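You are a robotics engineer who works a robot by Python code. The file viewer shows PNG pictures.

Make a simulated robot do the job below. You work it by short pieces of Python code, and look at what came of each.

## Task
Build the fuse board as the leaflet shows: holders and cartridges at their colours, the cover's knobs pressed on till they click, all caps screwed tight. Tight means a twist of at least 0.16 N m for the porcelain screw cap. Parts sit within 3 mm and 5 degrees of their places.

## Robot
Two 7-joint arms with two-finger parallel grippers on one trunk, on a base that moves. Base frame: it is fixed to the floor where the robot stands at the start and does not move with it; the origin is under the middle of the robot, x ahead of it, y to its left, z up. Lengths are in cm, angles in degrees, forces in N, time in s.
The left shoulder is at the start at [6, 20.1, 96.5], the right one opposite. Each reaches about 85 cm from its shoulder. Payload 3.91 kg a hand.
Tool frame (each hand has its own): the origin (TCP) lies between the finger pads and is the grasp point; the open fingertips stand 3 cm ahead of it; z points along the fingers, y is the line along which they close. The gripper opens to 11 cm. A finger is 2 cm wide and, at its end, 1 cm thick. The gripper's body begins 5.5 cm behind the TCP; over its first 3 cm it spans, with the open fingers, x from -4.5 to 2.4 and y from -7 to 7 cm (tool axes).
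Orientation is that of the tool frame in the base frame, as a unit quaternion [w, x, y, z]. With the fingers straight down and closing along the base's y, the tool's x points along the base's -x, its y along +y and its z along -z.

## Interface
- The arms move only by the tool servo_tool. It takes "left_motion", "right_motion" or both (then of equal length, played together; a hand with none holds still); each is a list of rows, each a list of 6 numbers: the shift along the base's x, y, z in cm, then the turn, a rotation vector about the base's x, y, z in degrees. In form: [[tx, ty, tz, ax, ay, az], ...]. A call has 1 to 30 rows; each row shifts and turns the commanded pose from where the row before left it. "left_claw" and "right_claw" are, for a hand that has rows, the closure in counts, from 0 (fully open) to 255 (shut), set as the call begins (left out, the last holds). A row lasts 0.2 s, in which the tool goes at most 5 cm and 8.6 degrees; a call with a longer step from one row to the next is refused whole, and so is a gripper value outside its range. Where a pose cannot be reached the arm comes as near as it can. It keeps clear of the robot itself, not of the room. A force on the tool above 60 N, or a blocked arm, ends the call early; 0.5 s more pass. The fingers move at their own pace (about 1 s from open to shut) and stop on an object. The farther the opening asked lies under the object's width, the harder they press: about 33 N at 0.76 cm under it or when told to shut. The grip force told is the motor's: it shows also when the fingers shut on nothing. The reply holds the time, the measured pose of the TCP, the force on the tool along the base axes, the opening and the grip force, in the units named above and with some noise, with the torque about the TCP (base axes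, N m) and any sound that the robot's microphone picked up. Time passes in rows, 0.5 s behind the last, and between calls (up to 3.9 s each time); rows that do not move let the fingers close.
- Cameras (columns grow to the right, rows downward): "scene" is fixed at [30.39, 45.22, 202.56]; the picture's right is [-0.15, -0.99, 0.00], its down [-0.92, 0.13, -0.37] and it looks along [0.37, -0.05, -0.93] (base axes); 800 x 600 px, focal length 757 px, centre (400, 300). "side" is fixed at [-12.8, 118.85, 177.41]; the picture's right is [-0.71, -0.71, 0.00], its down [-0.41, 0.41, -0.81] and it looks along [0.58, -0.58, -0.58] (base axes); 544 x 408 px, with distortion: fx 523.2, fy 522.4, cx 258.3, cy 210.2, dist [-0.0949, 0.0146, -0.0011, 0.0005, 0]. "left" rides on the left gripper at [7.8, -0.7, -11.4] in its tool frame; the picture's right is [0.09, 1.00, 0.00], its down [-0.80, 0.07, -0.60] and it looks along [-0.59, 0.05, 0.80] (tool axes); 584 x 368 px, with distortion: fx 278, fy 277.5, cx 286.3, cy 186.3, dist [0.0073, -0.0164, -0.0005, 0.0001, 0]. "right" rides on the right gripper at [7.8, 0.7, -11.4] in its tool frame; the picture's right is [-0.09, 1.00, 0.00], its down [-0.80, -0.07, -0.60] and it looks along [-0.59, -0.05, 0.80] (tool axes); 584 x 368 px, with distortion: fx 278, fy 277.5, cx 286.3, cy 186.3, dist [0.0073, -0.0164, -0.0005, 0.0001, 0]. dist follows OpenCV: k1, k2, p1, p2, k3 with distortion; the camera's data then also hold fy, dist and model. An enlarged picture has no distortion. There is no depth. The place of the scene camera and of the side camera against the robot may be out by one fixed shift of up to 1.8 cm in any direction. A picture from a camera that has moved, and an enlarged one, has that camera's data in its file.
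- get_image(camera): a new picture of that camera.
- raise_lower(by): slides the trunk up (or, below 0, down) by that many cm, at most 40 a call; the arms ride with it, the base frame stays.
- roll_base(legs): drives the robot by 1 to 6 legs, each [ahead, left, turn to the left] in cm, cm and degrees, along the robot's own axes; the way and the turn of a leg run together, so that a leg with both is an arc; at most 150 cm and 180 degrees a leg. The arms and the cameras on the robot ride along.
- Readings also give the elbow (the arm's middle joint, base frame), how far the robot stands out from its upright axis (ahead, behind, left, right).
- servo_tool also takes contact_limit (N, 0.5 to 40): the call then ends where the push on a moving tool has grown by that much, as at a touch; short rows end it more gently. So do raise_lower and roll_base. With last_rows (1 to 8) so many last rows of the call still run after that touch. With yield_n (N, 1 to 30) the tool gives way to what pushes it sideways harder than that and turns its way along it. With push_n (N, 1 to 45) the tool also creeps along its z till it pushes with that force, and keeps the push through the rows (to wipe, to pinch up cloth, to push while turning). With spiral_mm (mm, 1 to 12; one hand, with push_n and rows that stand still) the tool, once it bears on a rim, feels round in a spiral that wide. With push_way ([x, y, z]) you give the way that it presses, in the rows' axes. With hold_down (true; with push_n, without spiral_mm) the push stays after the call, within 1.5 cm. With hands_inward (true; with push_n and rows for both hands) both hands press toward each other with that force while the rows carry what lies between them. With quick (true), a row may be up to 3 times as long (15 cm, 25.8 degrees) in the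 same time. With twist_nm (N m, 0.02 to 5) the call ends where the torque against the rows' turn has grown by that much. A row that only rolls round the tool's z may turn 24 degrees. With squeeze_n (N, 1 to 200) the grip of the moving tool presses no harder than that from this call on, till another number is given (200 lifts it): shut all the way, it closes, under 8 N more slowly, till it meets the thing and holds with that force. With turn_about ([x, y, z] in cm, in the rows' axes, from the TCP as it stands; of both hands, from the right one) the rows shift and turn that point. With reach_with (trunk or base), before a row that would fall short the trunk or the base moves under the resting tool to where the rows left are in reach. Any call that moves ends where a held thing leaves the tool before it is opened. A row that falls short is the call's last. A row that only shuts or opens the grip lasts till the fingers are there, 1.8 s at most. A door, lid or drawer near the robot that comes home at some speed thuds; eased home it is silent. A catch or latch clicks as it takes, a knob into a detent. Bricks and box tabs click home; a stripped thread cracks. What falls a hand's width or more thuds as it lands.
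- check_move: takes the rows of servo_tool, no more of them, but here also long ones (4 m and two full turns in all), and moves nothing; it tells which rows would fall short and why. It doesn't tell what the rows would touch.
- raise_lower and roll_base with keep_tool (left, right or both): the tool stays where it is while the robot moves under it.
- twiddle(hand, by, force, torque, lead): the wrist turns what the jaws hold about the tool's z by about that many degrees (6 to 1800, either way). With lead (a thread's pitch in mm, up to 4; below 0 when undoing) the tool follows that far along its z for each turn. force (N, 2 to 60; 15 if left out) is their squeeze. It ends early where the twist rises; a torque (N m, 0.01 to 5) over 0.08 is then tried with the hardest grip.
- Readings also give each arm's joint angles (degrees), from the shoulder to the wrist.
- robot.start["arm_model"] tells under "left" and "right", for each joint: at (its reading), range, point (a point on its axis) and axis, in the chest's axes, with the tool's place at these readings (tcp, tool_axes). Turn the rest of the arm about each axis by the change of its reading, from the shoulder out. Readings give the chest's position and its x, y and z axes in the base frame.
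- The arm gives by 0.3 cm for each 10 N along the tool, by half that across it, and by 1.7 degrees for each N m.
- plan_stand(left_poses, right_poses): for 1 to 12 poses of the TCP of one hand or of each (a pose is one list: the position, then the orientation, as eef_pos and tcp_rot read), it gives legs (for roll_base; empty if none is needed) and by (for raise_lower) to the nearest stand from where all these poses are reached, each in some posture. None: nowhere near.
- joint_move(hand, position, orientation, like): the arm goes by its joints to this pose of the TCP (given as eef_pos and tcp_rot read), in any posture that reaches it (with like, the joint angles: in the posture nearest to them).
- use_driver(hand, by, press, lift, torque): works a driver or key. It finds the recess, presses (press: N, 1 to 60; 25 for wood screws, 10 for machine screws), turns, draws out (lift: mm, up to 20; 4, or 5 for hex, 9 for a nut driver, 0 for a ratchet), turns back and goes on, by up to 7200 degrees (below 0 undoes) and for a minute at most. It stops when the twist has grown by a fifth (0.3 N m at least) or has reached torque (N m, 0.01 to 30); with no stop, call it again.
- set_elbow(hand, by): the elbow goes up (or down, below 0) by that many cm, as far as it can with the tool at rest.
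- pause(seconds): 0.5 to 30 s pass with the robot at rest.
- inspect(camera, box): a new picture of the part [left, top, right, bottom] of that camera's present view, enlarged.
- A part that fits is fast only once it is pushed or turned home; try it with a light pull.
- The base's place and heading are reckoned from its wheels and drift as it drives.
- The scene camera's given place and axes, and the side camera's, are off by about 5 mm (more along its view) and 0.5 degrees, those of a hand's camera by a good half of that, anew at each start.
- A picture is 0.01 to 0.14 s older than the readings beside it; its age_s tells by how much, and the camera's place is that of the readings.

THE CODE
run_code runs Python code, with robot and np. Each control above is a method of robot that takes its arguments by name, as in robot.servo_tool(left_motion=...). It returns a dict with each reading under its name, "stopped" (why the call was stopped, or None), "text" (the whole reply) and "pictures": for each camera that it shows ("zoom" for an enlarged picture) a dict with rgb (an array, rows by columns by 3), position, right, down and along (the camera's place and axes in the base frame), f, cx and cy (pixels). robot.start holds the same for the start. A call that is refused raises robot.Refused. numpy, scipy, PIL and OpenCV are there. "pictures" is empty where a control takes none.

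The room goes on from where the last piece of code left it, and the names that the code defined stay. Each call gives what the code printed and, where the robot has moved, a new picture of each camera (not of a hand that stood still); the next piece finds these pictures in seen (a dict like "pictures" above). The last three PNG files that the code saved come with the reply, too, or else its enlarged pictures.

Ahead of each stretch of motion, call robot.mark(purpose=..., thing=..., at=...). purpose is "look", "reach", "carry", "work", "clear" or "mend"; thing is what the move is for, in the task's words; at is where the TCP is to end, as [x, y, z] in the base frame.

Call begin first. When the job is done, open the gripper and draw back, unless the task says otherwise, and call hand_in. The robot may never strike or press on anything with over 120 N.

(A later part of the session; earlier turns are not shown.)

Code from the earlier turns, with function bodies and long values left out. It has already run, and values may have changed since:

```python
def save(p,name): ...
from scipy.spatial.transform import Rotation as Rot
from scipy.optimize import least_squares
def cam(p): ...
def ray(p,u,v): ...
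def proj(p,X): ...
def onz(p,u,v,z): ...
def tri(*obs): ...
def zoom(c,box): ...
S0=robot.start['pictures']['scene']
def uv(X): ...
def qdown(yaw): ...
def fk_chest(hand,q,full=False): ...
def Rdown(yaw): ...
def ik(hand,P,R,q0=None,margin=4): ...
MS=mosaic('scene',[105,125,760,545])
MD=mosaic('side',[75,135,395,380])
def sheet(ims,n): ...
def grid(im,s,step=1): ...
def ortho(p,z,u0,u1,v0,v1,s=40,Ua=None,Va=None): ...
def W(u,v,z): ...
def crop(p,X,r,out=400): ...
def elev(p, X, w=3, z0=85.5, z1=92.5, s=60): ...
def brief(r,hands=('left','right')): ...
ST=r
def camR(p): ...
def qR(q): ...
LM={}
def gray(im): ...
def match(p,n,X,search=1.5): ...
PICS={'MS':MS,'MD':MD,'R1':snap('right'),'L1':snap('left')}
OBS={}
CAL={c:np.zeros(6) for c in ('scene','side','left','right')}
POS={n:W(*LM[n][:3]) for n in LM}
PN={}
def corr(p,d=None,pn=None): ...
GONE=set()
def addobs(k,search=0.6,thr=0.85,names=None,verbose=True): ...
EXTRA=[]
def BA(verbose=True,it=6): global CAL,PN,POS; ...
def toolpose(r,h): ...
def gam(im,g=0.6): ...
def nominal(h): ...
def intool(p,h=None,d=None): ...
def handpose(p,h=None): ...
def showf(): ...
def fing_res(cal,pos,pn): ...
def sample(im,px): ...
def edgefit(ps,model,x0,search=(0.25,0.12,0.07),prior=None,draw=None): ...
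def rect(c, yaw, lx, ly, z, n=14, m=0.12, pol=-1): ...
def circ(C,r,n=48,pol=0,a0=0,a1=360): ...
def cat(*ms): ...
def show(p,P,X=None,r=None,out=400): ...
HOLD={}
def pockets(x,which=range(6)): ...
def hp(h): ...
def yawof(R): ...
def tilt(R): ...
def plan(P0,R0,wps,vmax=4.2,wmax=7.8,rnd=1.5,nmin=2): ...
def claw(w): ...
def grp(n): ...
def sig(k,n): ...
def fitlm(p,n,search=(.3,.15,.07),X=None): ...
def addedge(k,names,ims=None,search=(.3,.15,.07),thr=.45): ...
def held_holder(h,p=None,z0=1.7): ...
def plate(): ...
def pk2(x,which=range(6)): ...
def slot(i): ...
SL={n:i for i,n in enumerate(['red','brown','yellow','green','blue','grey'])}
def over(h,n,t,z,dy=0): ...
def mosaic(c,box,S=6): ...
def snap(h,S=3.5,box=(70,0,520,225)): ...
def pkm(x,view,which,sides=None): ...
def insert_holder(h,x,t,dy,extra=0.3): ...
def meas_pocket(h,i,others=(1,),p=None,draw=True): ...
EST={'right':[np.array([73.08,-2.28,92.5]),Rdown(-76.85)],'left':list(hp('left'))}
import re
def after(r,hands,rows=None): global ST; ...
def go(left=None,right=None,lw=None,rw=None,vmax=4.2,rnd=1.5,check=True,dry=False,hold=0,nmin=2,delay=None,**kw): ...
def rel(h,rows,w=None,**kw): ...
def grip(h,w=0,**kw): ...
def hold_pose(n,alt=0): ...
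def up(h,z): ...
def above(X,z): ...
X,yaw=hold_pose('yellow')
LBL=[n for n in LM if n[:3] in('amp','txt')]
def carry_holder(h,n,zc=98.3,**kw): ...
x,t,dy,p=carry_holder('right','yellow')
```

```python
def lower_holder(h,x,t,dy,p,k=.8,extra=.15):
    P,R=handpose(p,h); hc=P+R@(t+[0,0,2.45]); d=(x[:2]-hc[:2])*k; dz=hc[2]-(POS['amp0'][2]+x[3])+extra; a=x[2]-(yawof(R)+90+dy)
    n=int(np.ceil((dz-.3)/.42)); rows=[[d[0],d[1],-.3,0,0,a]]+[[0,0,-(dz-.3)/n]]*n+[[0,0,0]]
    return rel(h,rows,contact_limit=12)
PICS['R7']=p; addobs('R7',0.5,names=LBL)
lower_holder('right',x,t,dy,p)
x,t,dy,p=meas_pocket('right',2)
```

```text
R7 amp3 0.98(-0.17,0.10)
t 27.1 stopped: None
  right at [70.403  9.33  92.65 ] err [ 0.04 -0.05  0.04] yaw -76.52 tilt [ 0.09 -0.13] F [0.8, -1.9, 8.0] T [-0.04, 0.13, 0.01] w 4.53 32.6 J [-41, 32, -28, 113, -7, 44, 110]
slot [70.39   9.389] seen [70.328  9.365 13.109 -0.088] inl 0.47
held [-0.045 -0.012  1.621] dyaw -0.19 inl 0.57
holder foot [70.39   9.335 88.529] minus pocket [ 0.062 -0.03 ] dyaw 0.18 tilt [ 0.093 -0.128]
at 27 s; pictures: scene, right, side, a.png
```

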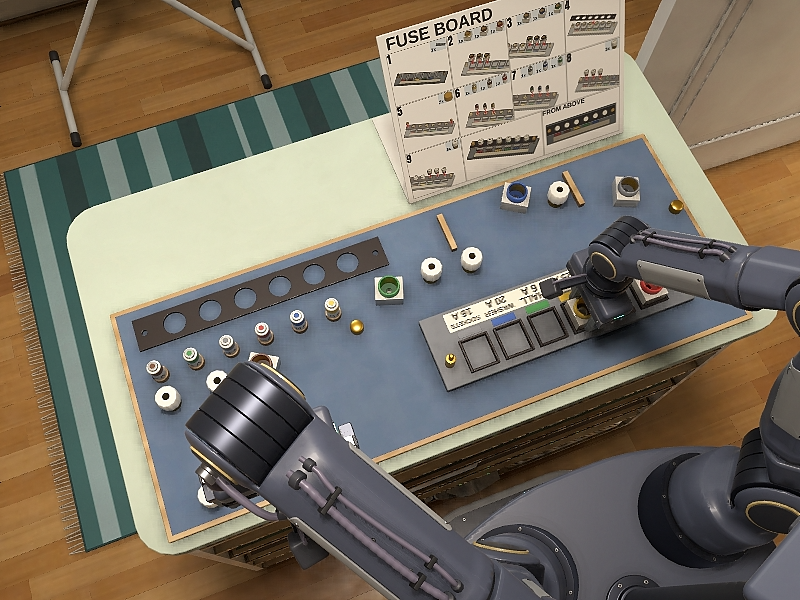

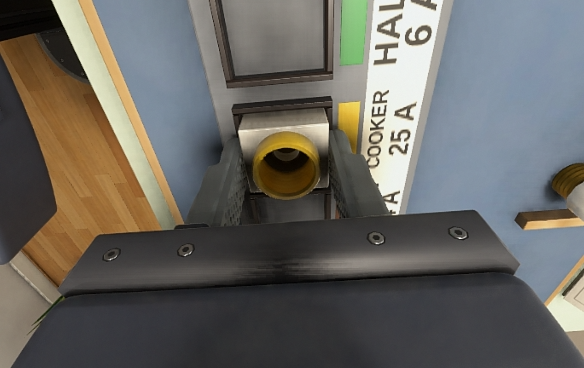

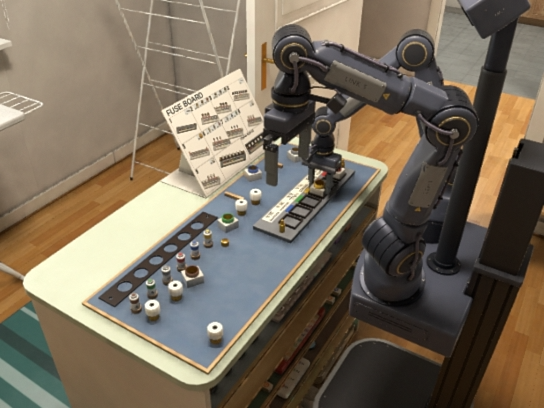

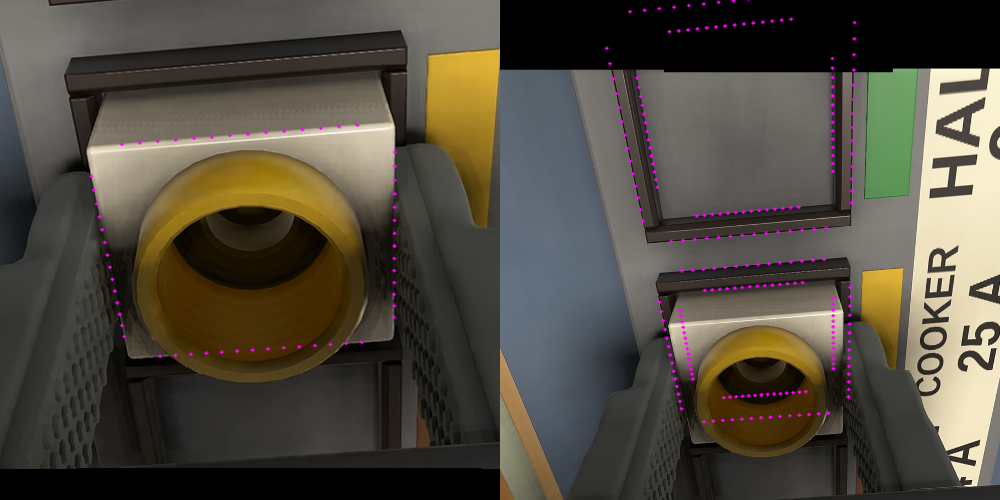

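```python
PICS['R8']=p; addobs('R8',0.5,names=LBL)
print('door',uv(onz(S0,700,168,0)),uv(onz(S0,800,145,0)))
import inspect as _i
src=None
def BA(verbose=True,it=6):
    global CAL,POS,PN
    cams=list(CAL); lms=list(POS); hp_=[k for k in PICS if PICS[k]['cam'] in('left','right') and any(a==k for a,b in OBS)]
    gs=sorted(set(grp(n) for n in lms))
    byp={k:[n for (a,n) in OBS if a==k] for k in PICS}; byp={k:v for k,v in byp.items() if v}
    lite={k:{a:b for a,b in PICS[k].items() if a!='rgb'} for k in byp}
    Rs=camR(MS); Rd=camR(MD); ob={k:np.array([OBS[(k,n)] for n in ns]) for k,ns in byp.items()}; sg={k:np.array([sig(k,n) for n in ns])[:,None] for k,ns in byp.items()}
    x=np.r_[np.concatenate([CAL[c] for c in cams]),np.concatenate([POS[n] for n in lms]),np.concatenate([PN.get(k,np.zeros(6)) for k in hp_])]
    def un(x):
        cal={c:x[6*i:6*i+6] for i,c in enumerate(cams)}; o=24; pos={n:x[o+3*i:o+3*i+3] for i,n in enumerate(lms)}; o+=3*len(lms)
        return cal,pos,{k:x[o+6*i:o+6*i+6] for i,k in enumerate(hp_)}
    gi={g:[n for n in lms if grp(n)==g] for g in gs}
    def f(x,det=False):
        cal,pos,pn=un(x); res=[]; D={}
        for k,ns in byp.items():
            p=corr(lite[k],cal[lite[k]['cam']],pn.get(k)); X=np.array([pos[n] for n in ns])
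            e=(proj(p,X)-ob[k])/p['f']*((X-p['position'])@p['along'])[:,None]
            D[k]=e; t=(e/sg[k]).ravel(); res.append(t/(1+(t/3)**2)**.25)
        if det: return D
        for c in('left','right'): res.append(cal[c]/[.22,.22,.3,.3,.3,.3])
        a=Rs@cal['scene'][:3]; b=Rd@cal['side'][:3]; ra=Rs@cal['scene'][3:]; rb=Rd@cal['side'][3:]
        res+= [(a-b)/1.0,(a+b)/2/2,(ra-rb)/.7,(ra+rb)/2/[.35,.35,1]]
        for k in hp_: res.append(pn[k]/[.08,.08,.08,.08,.08,.08])
        for g in gs:
            z=np.array([pos[n][2] for n in gi[g]]); res.append((z-z.mean())/(0.005 if g=='plate' else 0.03))
        res.append(np.array([pos[n][2]-LM[n][2]-.8 for n in lms if n in LM])/2)
        res.append([(np.linalg.norm(pos['post1']-pos['post2'])-40)/.05])
        for e in EXTRA: res.append(np.atleast_1d(e(cal,pos,pn)))
        return np.concatenate(res)
    for i in range(it):
        r0=f(x); J=np.array([(f(x+1e-5*e)-r0)/1e-5 for e in np.eye(len(x))]).T
        dx=np.linalg.lstsq(J,-r0,rcond=None)[0]; x=x+dx
        if abs(dx).max()<3e-3: break
    CAL,POS,PN=un(x); sd=np.sqrt(np.diag(np.linalg.inv(J.T@J)))
    if verbose:
        print('cost',(f(x)**2).sum().round(1),len(r0)-len(x),i)
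        for i,c in enumerate(cams): print(c,CAL[c],'sd',sd[6*i:6*i+6].round(2))
        if verbose>1:
            for k,e in f(x,True).items(): print(k,len(e),'rms %.3f max %.3f'%(np.sqrt((e**2).mean()),abs(e).max()),PN.get(k,''))
        print('plate',plate(),POS['amp0'][2])
BA(2)
robot.mark(purpose='clear',thing='yellow holder',at=list(W(78,-42,103)))
grip('right',6.0)
X,yaw=hold_pose('brown'); robot.mark(purpose='reach',thing='brown holder',at=list(X))
go(right=[up('right',99),(W(78,-42,103),-88)],left=[(above(X,102),yaw),(above(X,96.3),yaw)],lw=5.7,rnd=2,hold=1)
PICS['L2']=snap('left'); addobs('L2',0.5,thr=.8); ims=[]; addedge('L2',['h_brown','capB'],ims); save(np.hstack(ims),'a.png')
```

```text
R8 amp3 0.98(-0.10,0.03)
door [123.023 -94.197   0.   ] [ 119.114 -127.63     0.   ]
cost 33.7 226 4
scene [ 0.238 -0.783 -0.38   0.259  0.04  -0.5  ] sd [0.19 0.24 0.15 0.11 0.09 0.07]
side [ 0.303 -0.897  0.301  0.141 -0.237 -0.199] sd [0.21 0.18 0.21 0.06 0.07 0.07]
left [ 0.095  0.109  0.293  0.024 -0.12   0.035] sd [0.03 0.07 0.09 0.12 0.09 0.09]
right [-0.01   0.022  0.068  0.118  0.036  0.1  ] sd [0.03 0.08 0.09 0.12 0.09 0.07]
MS 38 rms 0.005 max 0.026 
MD 31 rms 0.012 max 0.052 
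R1 19 rms 0.005 max 0.018 [-0.024 -0.035  0.031  0.006 -0.039  0.042]
L1 23 rms 0.005 max 0.031 [ 0.109  0.02  -0.039  0.001  0.017  0.031]
R2 4 rms 0.005 max 0.007 [-0.086 -0.046  0.005  0.008 -0.004 -0.029]
R3 3 rms 0.015 max 0.032 [-0.026 -0.056  0.04   0.031  0.002 -0.04 ]
R4 2 rms 0.001 max 0.002 [ 0.046 -0.031 -0.019  0.011  0.017  0.001]
R5 2 rms 0.003 max 0.005 [ 0.075  0.018 -0.012 -0.005  0.023  0.006]
R6 3 rms 0.002 max 0.003 [-0.085 -0.068 -0.065  0.023 -0.03  -0.004]
R7 1 rms 0.003 max 0.003 [ 0.097  0.06  -0.021 -0.017  0.033  0.014]
R8 1 rms 0.001 max 0.002 [ 0.048  0.007 -0.018 -0.001  0.016  0.004]
plate (array([69.689, 12.301, 91.06 ]), np.float64(13.168035572312519), np.float64(39.97807364507862)) 88.5218951647576
t 28.6 stopped: None
  right at [70.438  9.389 92.616] err [ 0.09 -0.02  0.26] yaw -76.53 tilt [-0.05 -0.09] F [0.0, 0.5, -0.3] T [-0.01, -0.01, 0.0] w 6.03 0.0 J [-41, 32, -28, 113, -7, 44, 110]
t 32.0 stopped: None
  left at [68.485 61.082 96.29 ] err [ 0.   -0.03 -0.01] yaw -18.22 tilt [ 0.05 -0.12] F [0.1, -0.8, -0.1] T [-0.02, 0.02, 0.02] w 5.67 0.0 J [44, 34, 41, 83, -44, 72, -26]
  right at [ 85.266 -23.925 102.883] err [-0.06 -0.11 -0.12] yaw -88.03 tilt [ 0.32 -0.06] F [-0.1, 0.8, 0.1] T [-0.01, 0.03, 0.01] w 6.03 0.1 J [1, 28, -38, 72, 1, 73, 66]
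L2 cgreen 0.81(0.05,-0.10); cred 0.88(0.05,-0.14); capB 0.99(0.04,-0.13)
  L2 h_brown [ 0.06  -0.108] 71.32 inl 0.86
  L2 capB [ 0.069 -0.104] 0.58 inl 1.00
at 32 s; pictures: scene, right, left, side, a.png
```

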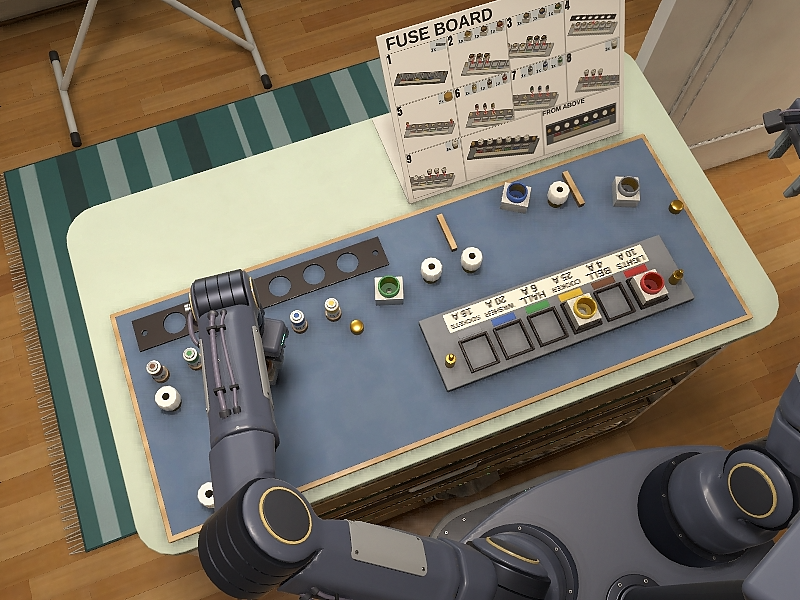

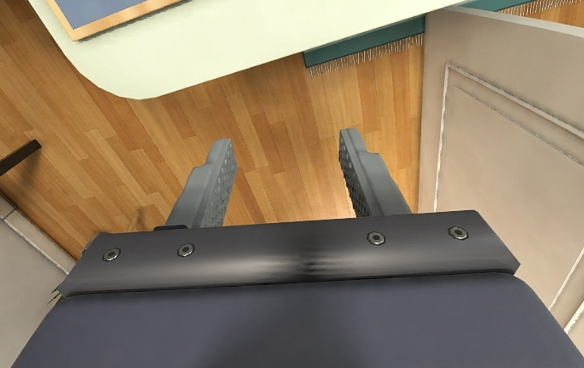

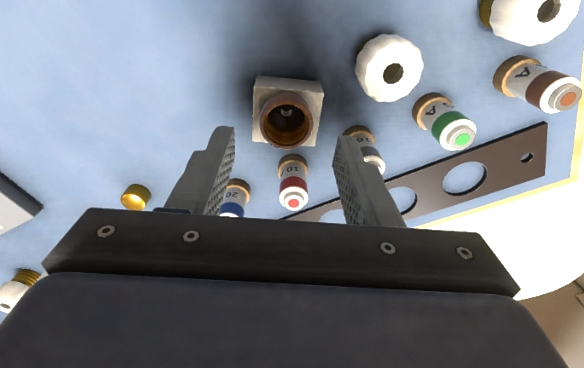

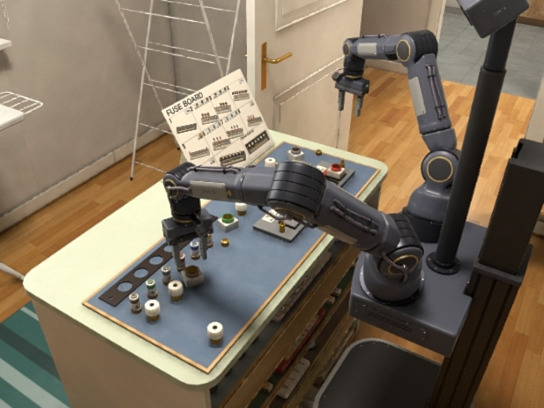

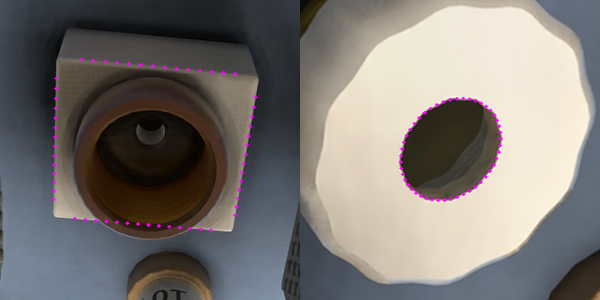

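```python
X,yaw=hold_pose('brown'); X=X+[0.04,-0.06,0]
go(left=[(X,yaw)],vmax=2.5)
GONE.add('h_brown')
x,t,dy,p=carry_holder('left','brown')
```

```text
t 33.3 stopped: None
  left at [68.523 61.042 91.114] err [ 0.02 -0.02  0.  ] yaw -18.25 tilt [ 0.03 -0.15] F [-0.8, 0.1, -0.4] T [-0.01, 0.01, -0.01] w 5.67 0.0 J [45, 38, 39, 85, -48, 66, -23]
t 34.5 stopped: None
  left at [68.526 61.137 91.173] err [-0.    0.08  0.04] yaw -18.32 tilt [-0.08 -0.19] F [0.5, 0.0, 0.4] T [0.02, 0.0, -0.01] w 4.54 32.3 J [45, 38, 39, 85, -47, 66, -23]
held [-0.024 -0.01   1.822] dyaw -0.24 inl 0.61
t 39.1 stopped: None
  left at [71.644  3.603 94.331] err [-0.1   0.03  0.03] yaw -77.01 tilt [-0.04 -0.03] F [0.2, 0.3, 0.2] T [0.0, 0.01, 0.01] w 4.54 33.3 J [-23, 68, 47, 76, -56, 79, -9]
slot [71.738  3.543] seen [71.615  3.602 13.353  0.004] inl 0.38
held [-0.024 -0.001  2.082] dyaw -0.01 inl 0.55
holder foot [71.61   3.499 89.751] minus pocket [-0.005 -0.103] dyaw -0.37 tilt [-0.04  -0.035]
at 39 s; pictures: scene, left, side, a.png
```

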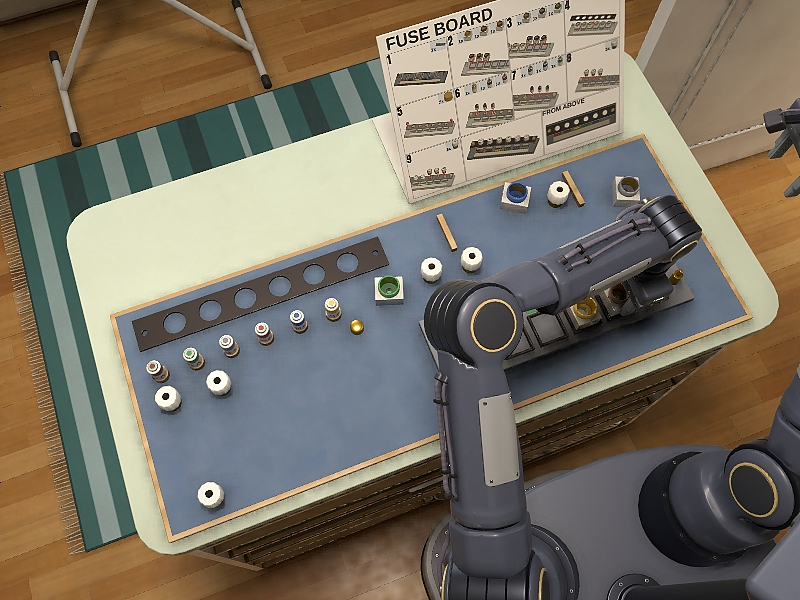

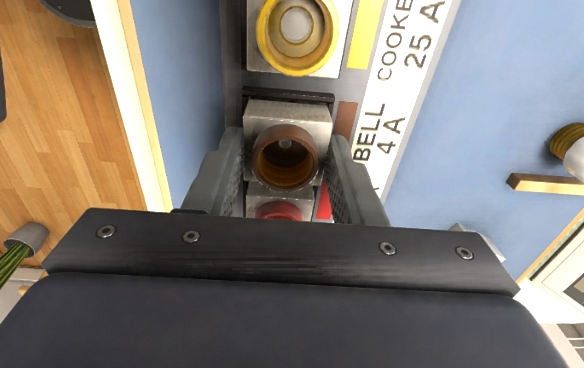

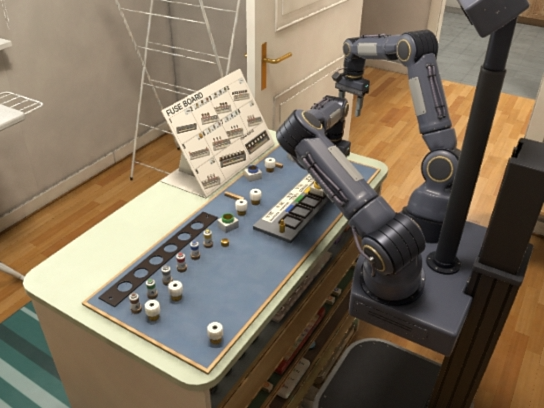

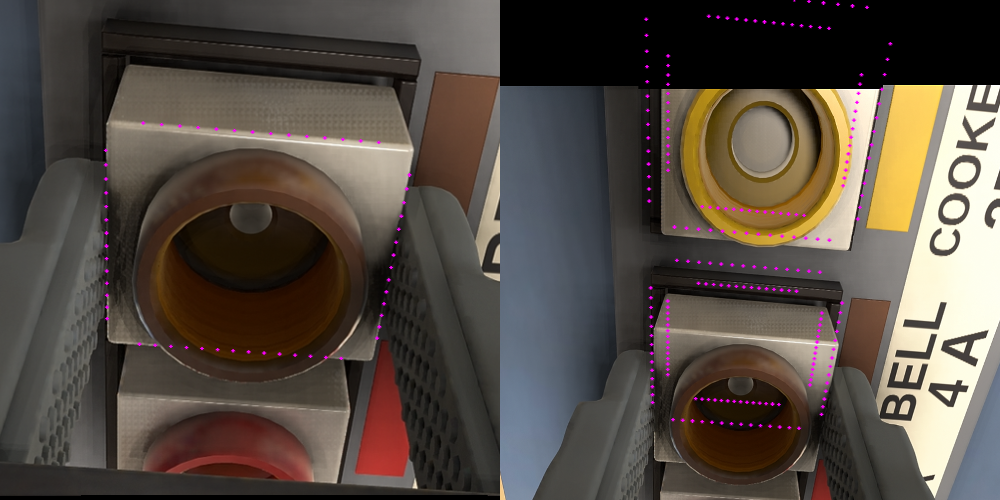

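```python
ZP=POS['amp0'][2]; C,PY,L=plate(); cS=corr(MS)
def pframe():
    C,PY,L=plate(); a=np.radians(PY); return np.r_[C[:2],0],np.array([np.cos(a),np.sin(a),0]),np.array([-np.sin(a),np.cos(a),0])
C0,EX,EY=pframe()
def tags(x,wh): return cat(*[rect(slot(i)+EX*x[0]+EY*x[1],PY,x[2],x[3],ZP,pol=0) for i in wh])
TG,i=edgefit([cS],lambda x:tags(x,[0,2,3,4]),[3.8,0,1.2,4.0]); print(TG,i)
LB,i=edgefit([cS],lambda x:rect(C0+EX*x[0]+EY*x[1],PY,x[2],x[3],ZP,n=30,pol=-1),[6.3,0,3.2,36]); print(LB,i)
def platem(x,view,i0,filled):
    a=np.radians(x[2]); ex=np.array([np.cos(a),np.sin(a),0]); ey=np.array([-np.sin(a),np.cos(a),0]); zp=POS['amp0'][2]+x[3]; c0=np.r_[x[:2],0]; out=[]
    for i in range(max(0,i0-1),min(6,i0+2)):
        c=c0+ey*(i-i0)*6
        if i<5: out.append(rect(c+ex*TG[0]+ey*TG[1],x[2],TG[2],TG[3],zp,n=10,pol=0))
        if i>=i0:
            P,N,pol=rect(c,x[2],5.5,4.9,0,pol=1); vw=np.array(view['position'])-P; P[:,2]=np.where((vw*N).sum(1)>0,zp,zp+.79)
            k=slice(28,42) if (i==i0 or i in filled) else slice(0,56)
            if i==i0 or i not in filled: out.append((P[k],N[k],pol[k]))
    t=np.linspace(-4,7,24)[:,None]; t=t[abs(t[:,0]+(i0-2.5)*6)<17.5]
    for s in(-1,1): out.append((c0+ex*(LB[0]+s*LB[2]/2)+ey*t+[0,0,zp],np.tile(ex*s,(len(t),1)),np.full(len(t),-1)))
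    return cat(*out)
def held_holder(h,p=None,z0=1.75):
    p=p or snap(h,4,(200,60,380,230)); q=corr(p); P,R=handpose(p,h)
    mod=lambda x: cat(rect(x[:2],x[2],4.58,3.98,x[3]),circ([x[0],x[1],x[3]+1.3],1.40,pol=1))
    X=P+R@[0,0,z0]; x,i=edgefit([q],mod,[X[0],X[1],yawof(R)+90,X[2]],(.25,.12,.06),prior=[1,1,3,.1])
    t=R.T@(np.array([x[0],x[1],x[3]])-P); print('held',t,'dyaw %.2f'%(x[2]-90-yawof(R)),'inl %.2f'%i)
    return t,x[2]-90-yawof(R),show(q,mod(x)[0],r=4,out=600)
FILLED={0,2}
def meas_pocket(h,i,others=None,p=None,draw=True):
    p=p or snap(h); q=corr(p); s0=slot(i)
    x,inl=edgefit([q],lambda x:platem(x,q,i,FILLED),[s0[0],s0[1],plate()[1],0],(.3,.15,.07),prior=[1,1,2,.15]); print('slot',s0[:2],'seen',x,'inl %.2f'%inl)
    t,dy,im=held_holder(h,p); P,R=handpose(p,h); hc=P+R@(t+[0,0,2.45]); print('holder foot',hc,'minus pocket',hc[:2]-x[:2],'dyaw %.2f'%(yawof(R)+90+dy-x[2]),'tilt',tilt(R))
    if draw: save(np.hstack([im,show(q,platem(x,q,i,FILLED)[0],r=7,out=600)]),'a.png')
    return x,t,dy,p
x,t,dy,p=meas_pocket('left',1,p=p)
PICS['L3']=p; addobs('L3',0.5,names=LBL)
for k in('R5','R8'): held_holder('right',PICS[k])
```

```text
[ 3.799 -0.002  1.217  4.017] 0.9196428571428571
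[ 6.302 -0.012  3.204 35.976] 0.9916666666666667
slot [71.738  3.543] seen [71.653  3.359 13.026 -0.108] inl 0.67
held [0.263 0.084 1.414] dyaw 0.09 inl 0.43
holder foot [71.628  3.798 90.419] minus pocket [-0.025  0.439] dyaw 0.05 tilt [-0.04  -0.035]
L3 amp3 0.99(-0.15,-0.16); txt3 0.99(-0.14,-0.16); amp4 0.98(-0.16,-0.13); txt4 0.97(-0.16,-0.12)
held [ 0.204 -0.05   1.51 ] dyaw -0.15 inl 0.45
held [0.056 0.032 1.388] dyaw -0.24 inl 0.49
at 39 s; pictures: a.png
```

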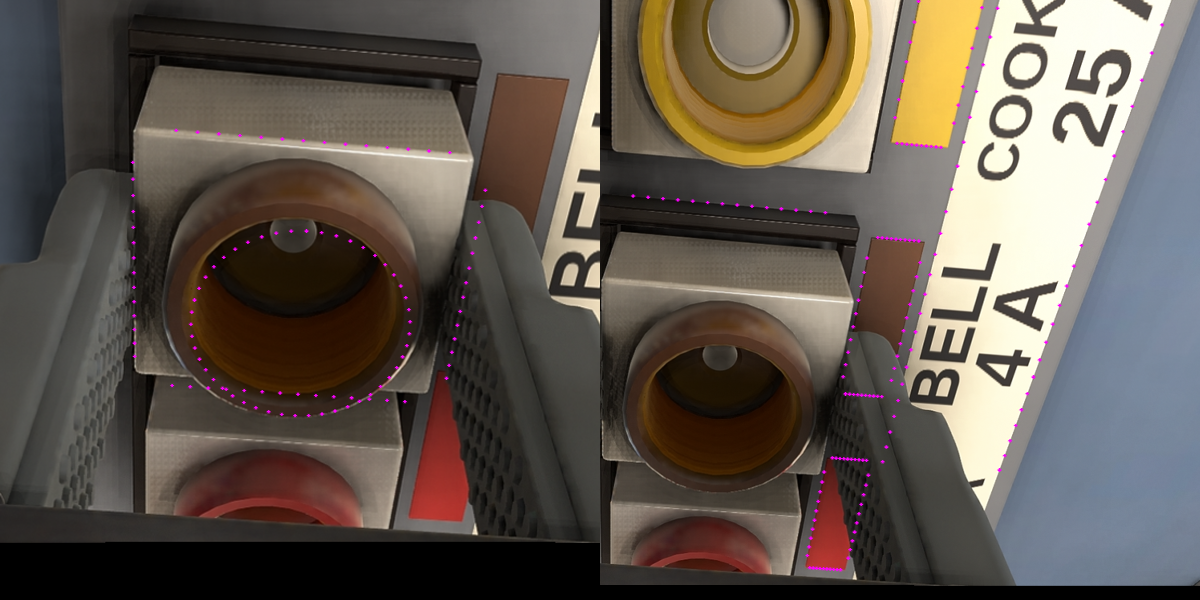

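```python
ims=[]
for n,ks in(('red',('MS','MD','R1','R2','R3')),('yellow',('MS','MD','L1','R2','R6')),('brown',('MS','MD','L1','L2'))):
    ps=[corr(PICS[k],pn=PN.get(k)) for k in ks]; X=POS['h_'+n]
    mod=lambda x: circ([X[0]+x[2],X[1]+x[3],X[2]+x[0]],x[1],pol=1)
    x,i=edgefit(ps,mod,[1.2,1.42,0,0],(.2,.1,.06)); print(n,x,i); ims+=[show(q,mod(x)[0],r=3,out=400) for q in ps[-1:]]
save(np.hstack(ims),'a.png')
c=crop(intool(p),np.array([0,0,1.8]),3.6*p['f']/15.5,900); save(c['rgb'],'b.png')
```

```text
red [ 1.23   1.495 -0.002  0.001] 0.8208333333333333
yellow [ 1.257  1.494  0.006 -0.   ] 0.8166666666666667
brown [1.241 1.496 0.002 0.002] 0.7135416666666666
at 39 s; pictures: a.png, b.png
```

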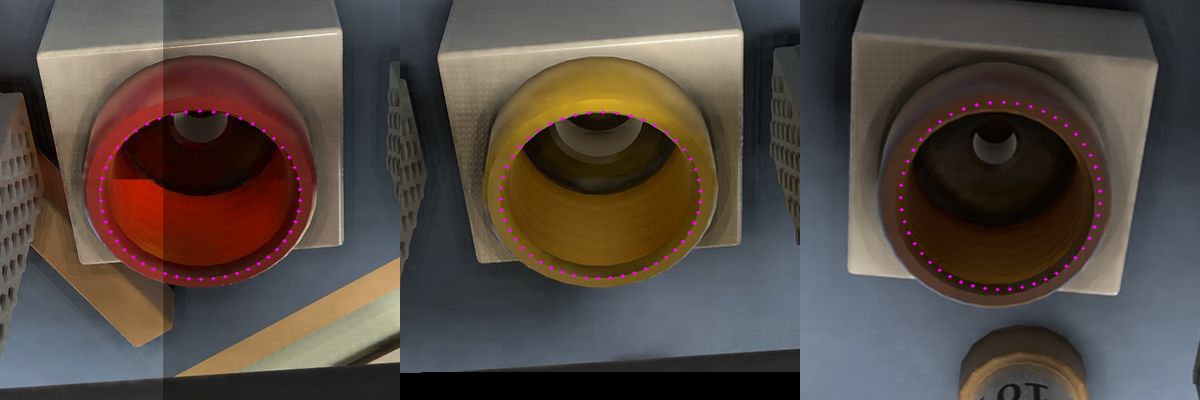

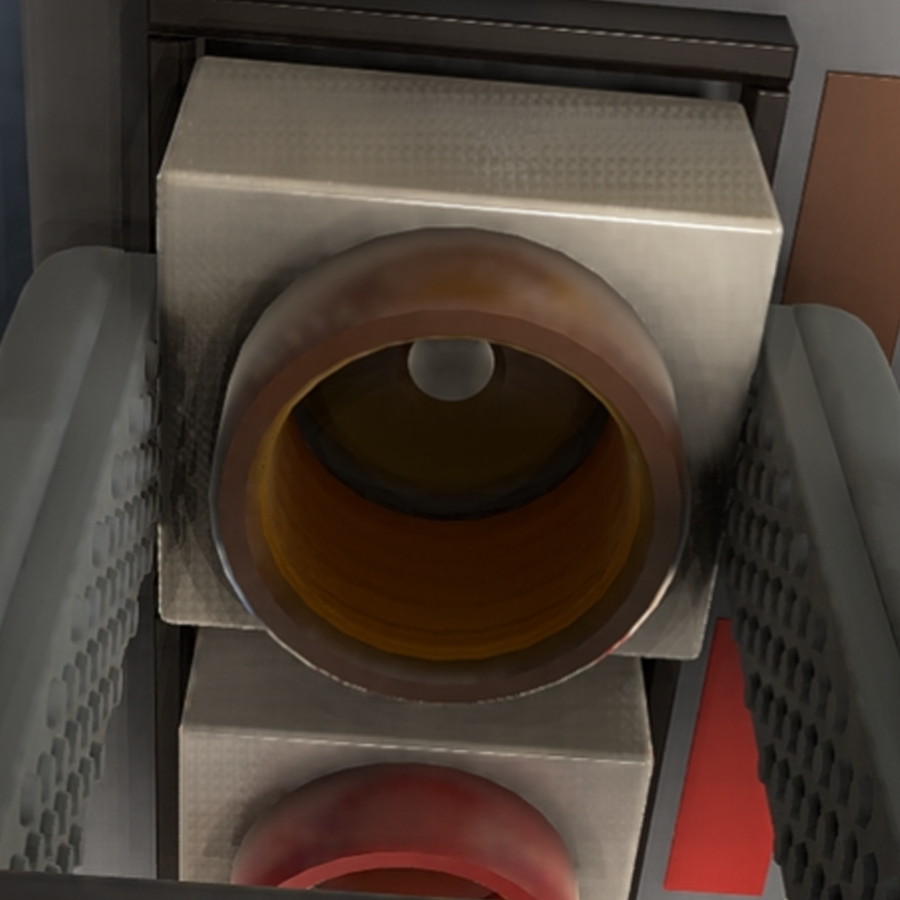

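```python
px=np.array([(158,175),(783,221),(699,659),(160,622),(201,57),(742,103)],float)
def f(x,hb=None):
    Pm=np.array([[2,-2.3,0],[2,2.3,0],[-2,2.3,0],[-2,-2.3,0],[2,-2.3,x[6]],[2,2.3,x[6]]])*[.995,.995,1]
    return np.r_[(proj(c,Rot.from_rotvec(x[3:6],degrees=True).apply(Pm)+x[:3])-px).ravel(),x[3]*3,x[4]*1]
s=least_squares(f,[0,0,1.8,0,0,0,2.45]); print(s.x,s.fun.round(1))
def held_holder(h,p=None,z0=1.8):
    p=p or snap(h,4,(200,60,380,230)); q=corr(p); P,R=handpose(p,h)
    def mod(x):
        a=rect(x[:2],x[2],4.58,3.98,x[3]); a[2][:28]=0
        b=rect(x[:2],x[2],4.6,4.0,x[3]-2.42); k=slice(28,42) if (b[1][28]@R[:,0])>0 else slice(42,56)
        return cat(a,tuple(m[k] for m in b),circ([x[0],x[1],x[3]+1.24],1.76,n=14,pol=0,a0=yawof(R)-50,a1=yawof(R)+50),circ([x[0],x[1],x[3]+1.24],1.495,n=16,pol=1,a0=yawof(R)+120,a1=yawof(R)+240))
    X=P+R@[0,0,z0]; x,i=edgefit([q],mod,[X[0],X[1],yawof(R)+90,X[2]],(.2,.1,.06),prior=[1,1,3,.1])
    t=R.T@(np.array([x[0],x[1],x[3]])-P); print('held',t,'dyaw %.2f'%(x[2]-90-yawof(R)),'inl %.2f'%i)
    return t,x[2]-90-yawof(R),show(q,mod(x)[0],r=4,out=600)
for k in('R5','R8'): held_holder('right',PICS[k])
x,t,dy,p=meas_pocket('left',1,p=p)
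```

```text
[-0.097  0.013  2.182 -0.247 -0.7   -0.194  2.55 ] [ 0.9 -2.3 -1.1  1.7 -0.4  1.   2.7  0.5 -2.3  0.   0.4 -0.9 -0.7 -0.7]
held [ 0.071 -0.016  1.802] dyaw -0.04 inl 0.53
held [-0.074 -0.011  1.681] dyaw -0.06 inl 0.53
slot [71.738  3.543] seen [71.653  3.359 13.026 -0.108] inl 0.67
held [-0.048  0.001  2.132] dyaw -0.06 inl 0.59
holder foot [71.616  3.476 89.701] minus pocket [-0.037  0.117] dyaw -0.10 tilt [-0.04  -0.035]
at 39 s; pictures: a.png
```

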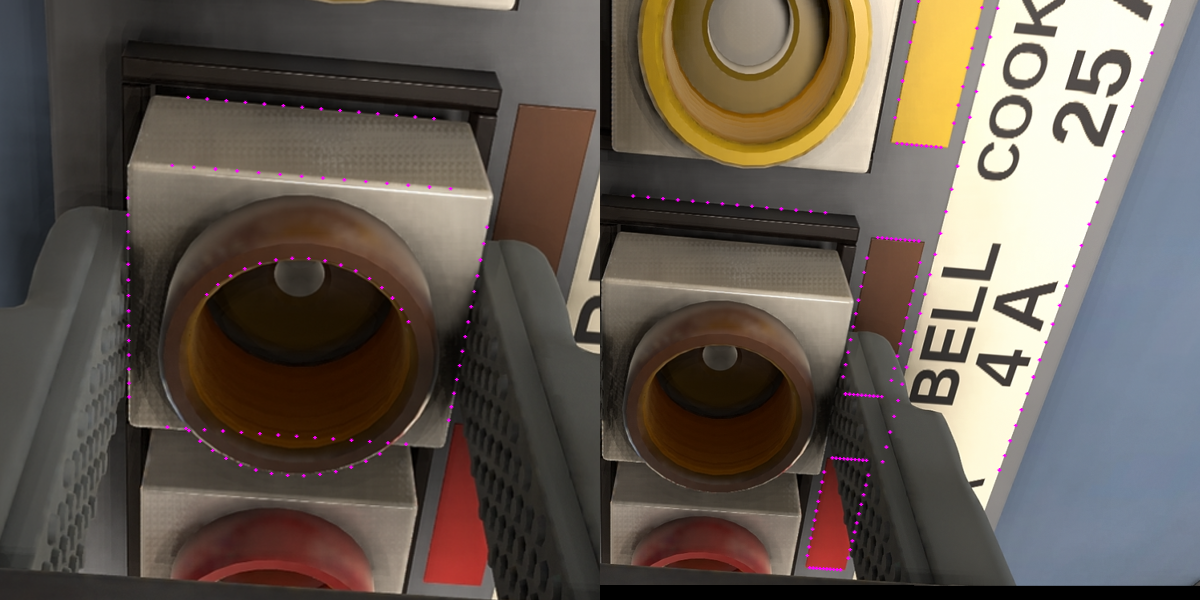

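```python
lower_holder('left',x,t,dy,p)
x,t,dy,p=meas_pocket('left',1)
```

```text
t 40.4 stopped: None
  left at [71.824  3.466 93.106] err [ 0.09 -0.02  0.03] yaw -76.96 tilt [-0.07  0.19] F [-0.8, 0.1, 6.9] T [0.15, 0.09, 0.02] w 4.54 33.3 J [-24, 69, 46, 76, -56, 78, -9]
slot [71.738  3.543] seen [71.846  3.423 13.063 -0.076] inl 0.60
held [-0.208  0.02   2.345] dyaw -0.15 inl 0.53
holder foot [71.917  3.271 88.286] minus pocket [ 0.071 -0.152] dyaw -0.17 tilt [-0.074  0.192]
at 40 s; pictures: scene, left, side, a.png
```

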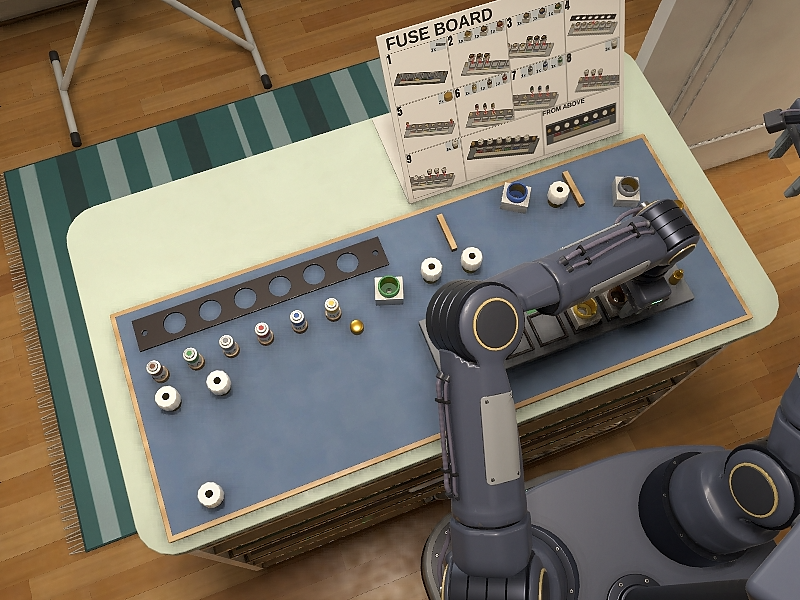

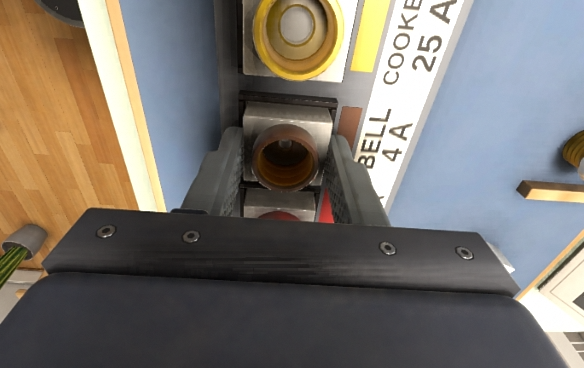

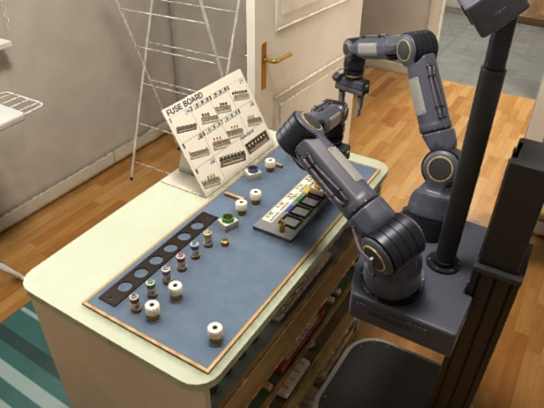

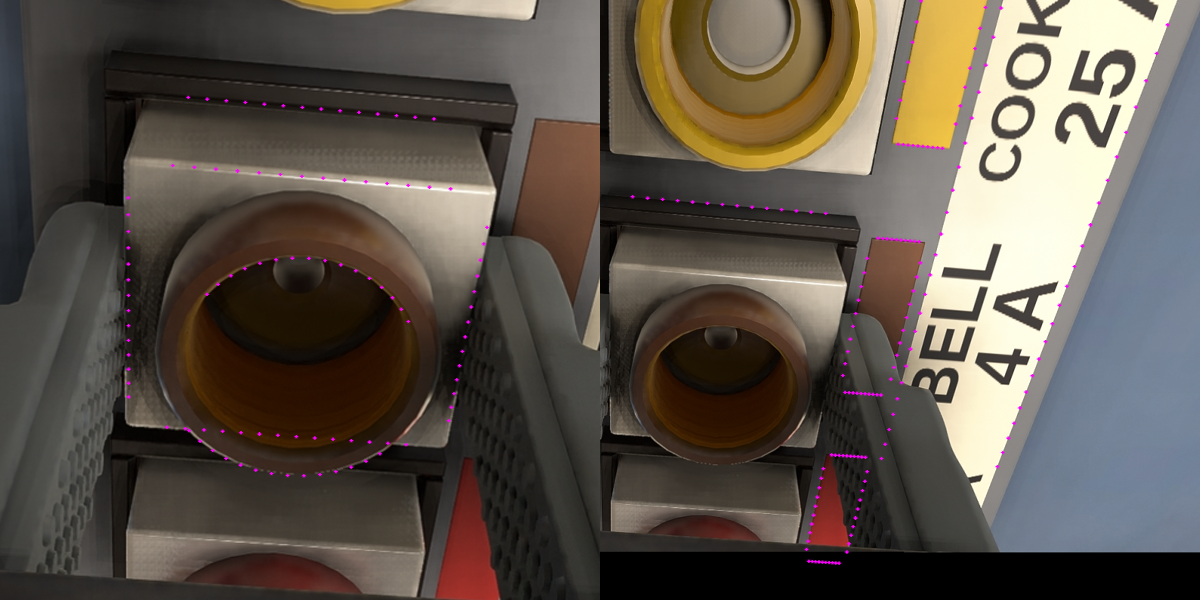

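```python
FILLED.add(1); BA(verbose=True)
def hold_pose(n,alt=0):
    X=POS['h_'+n].copy(); X[2]+=1.65; return X,HOLD[n][2]-90+alt
robot.mark(purpose='clear',thing='brown holder',at=above(EST['left'][0],98))
grip('left',5.8)
X,yaw=hold_pose('green'); robot.mark(purpose='reach',thing='green holder',at=list(X))
go(left=[up('left',98.3),(above(X,97.5),yaw),(X,yaw)],rnd=1.2,hold=1)
PICS['L4']=snap('left'); addobs('L4',0.5,names=LBL); addedge('L4',['h_green','capC'])
t,dy,im=held_holder('left',PICS['L4'],1.65); save(im,'a.png')
```

```text
cost 41.4 242 5
scene [ 0.27  -0.794 -0.362  0.257  0.039 -0.483] sd [0.18 0.23 0.14 0.11 0.08 0.06]
side [ 0.291 -0.91   0.331  0.138 -0.226 -0.188] sd [0.19 0.18 0.19 0.06 0.07 0.07]
left [ 0.091  0.105  0.285  0.023 -0.1    0.039] sd [0.03 0.07 0.09 0.11 0.09 0.08]
right [-0.012  0.023  0.069  0.113  0.036  0.115] sd [0.03 0.08 0.09 0.12 0.09 0.07]
plate (array([69.687, 12.274, 91.051]), np.float64(13.151786029052147), np.float64(39.97521115171037)) 88.51257286881071
t 41.5 stopped: None
  left at [71.829  3.327 93.153] err [ 0.08 -0.16  0.28] yaw -77.03 tilt [-0.23 -0.04] F [0.2, 0.2, 0.4] T [0.01, -0.01, 0.02] w 5.83 0.2 J [-24, 69, 46, 76, -56, 78, -9]
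t 44.9 stopped: None
  left at [78.988 39.634 90.959] err [0.04 0.04 0.01] yaw -4.87 tilt [-0.01  0.11] F [-0.7, 0.3, -0.6] T [-0.01, 0.02, -0.01] w 5.83 0.1 J [13, 50, 34, 81, -50, 68, 18]
L4 
  L4 h_green [0.018 0.003] 84.99 inl 0.52
  L4 capC [-0.017  0.107] 0.57 inl 0.50
held [-0.031 -0.006  1.639] dyaw -0.11 inl 0.59
at 45 s; pictures: scene, left, side, a.png
```

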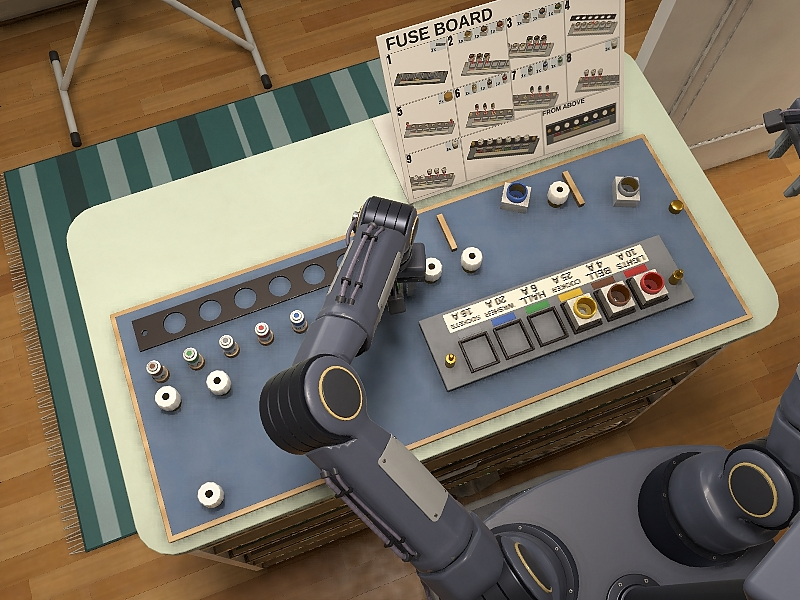

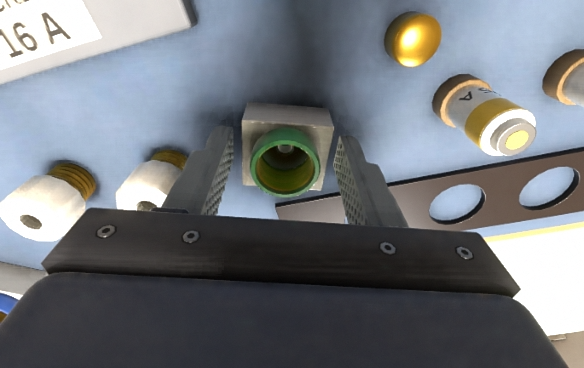

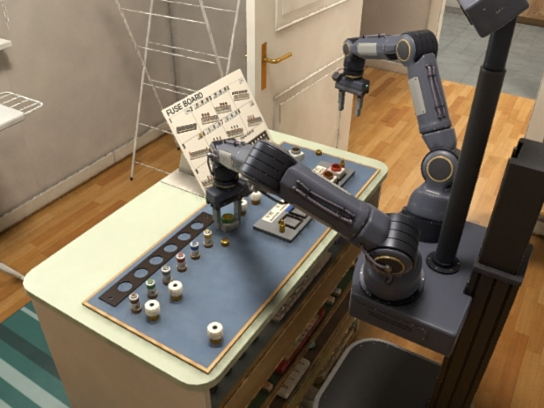

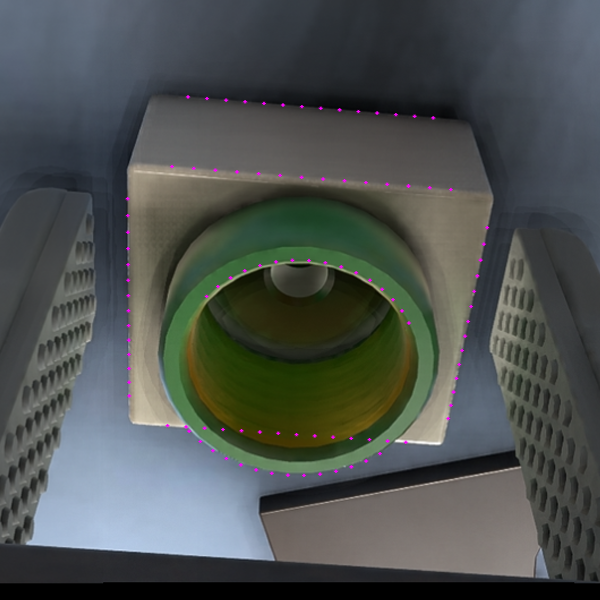

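```python
OBS.pop(('L4','capC'),None); GONE.add('h_green')
def carry_holder(h,n,zc=98.3,**kw):
    grip(h,0); t,dy,im=held_holder(h,zoom(h,[205,80,365,215])|{'cam':h},1.65)
    X,yaw=over(h,n,t,POS['amp0'][2]+2.45+t[2]+1.6); robot.mark(purpose='carry',thing=n+' holder',at=above(X,X[2]-1.6))
    go(**{h:[up(h,zc),(above(X,zc),yaw),(X,yaw)]},rnd=1.2,hold=1,**kw)
    return meas_pocket(h,SL[n])
x,t,dy,p=carry_holder('left','green')
```

```text
t 46.0 stopped: None
  left at [79.    39.629 90.988] err [ 0.02  0.04 -0.06] yaw -4.87 tilt [-0.1   0.17] F [0.3, -0.9, 2.4] T [0.0, -0.04, 0.02] w 4.54 32.8 J [13, 50, 34, 81, -49, 68, 18]
held [-0.001 -0.002  1.627] dyaw -0.14 inl 0.50
t 49.3 stopped: None
  left at [68.903 15.156 94.11 ] err [-0.11 -0.04 -0.07] yaw -76.73 tilt [-0.03 -0.16] F [0.1, 0.4, -0.3] T [0.02, -0.02, 0.0] w 4.54 32.9 J [-7, 55, 49, 96, -55, 72, -11]
slot [69.005 15.193] seen [68.994 15.007 13.256 -0.11 ] inl 0.62
held [-0.008  0.     1.633] dyaw -0.12 inl 0.51
holder foot [68.886 15.033 89.956] minus pocket [-0.107  0.026] dyaw -0.10 tilt [-0.03  -0.161]
at 49 s; pictures: scene, left, side, a.png
```

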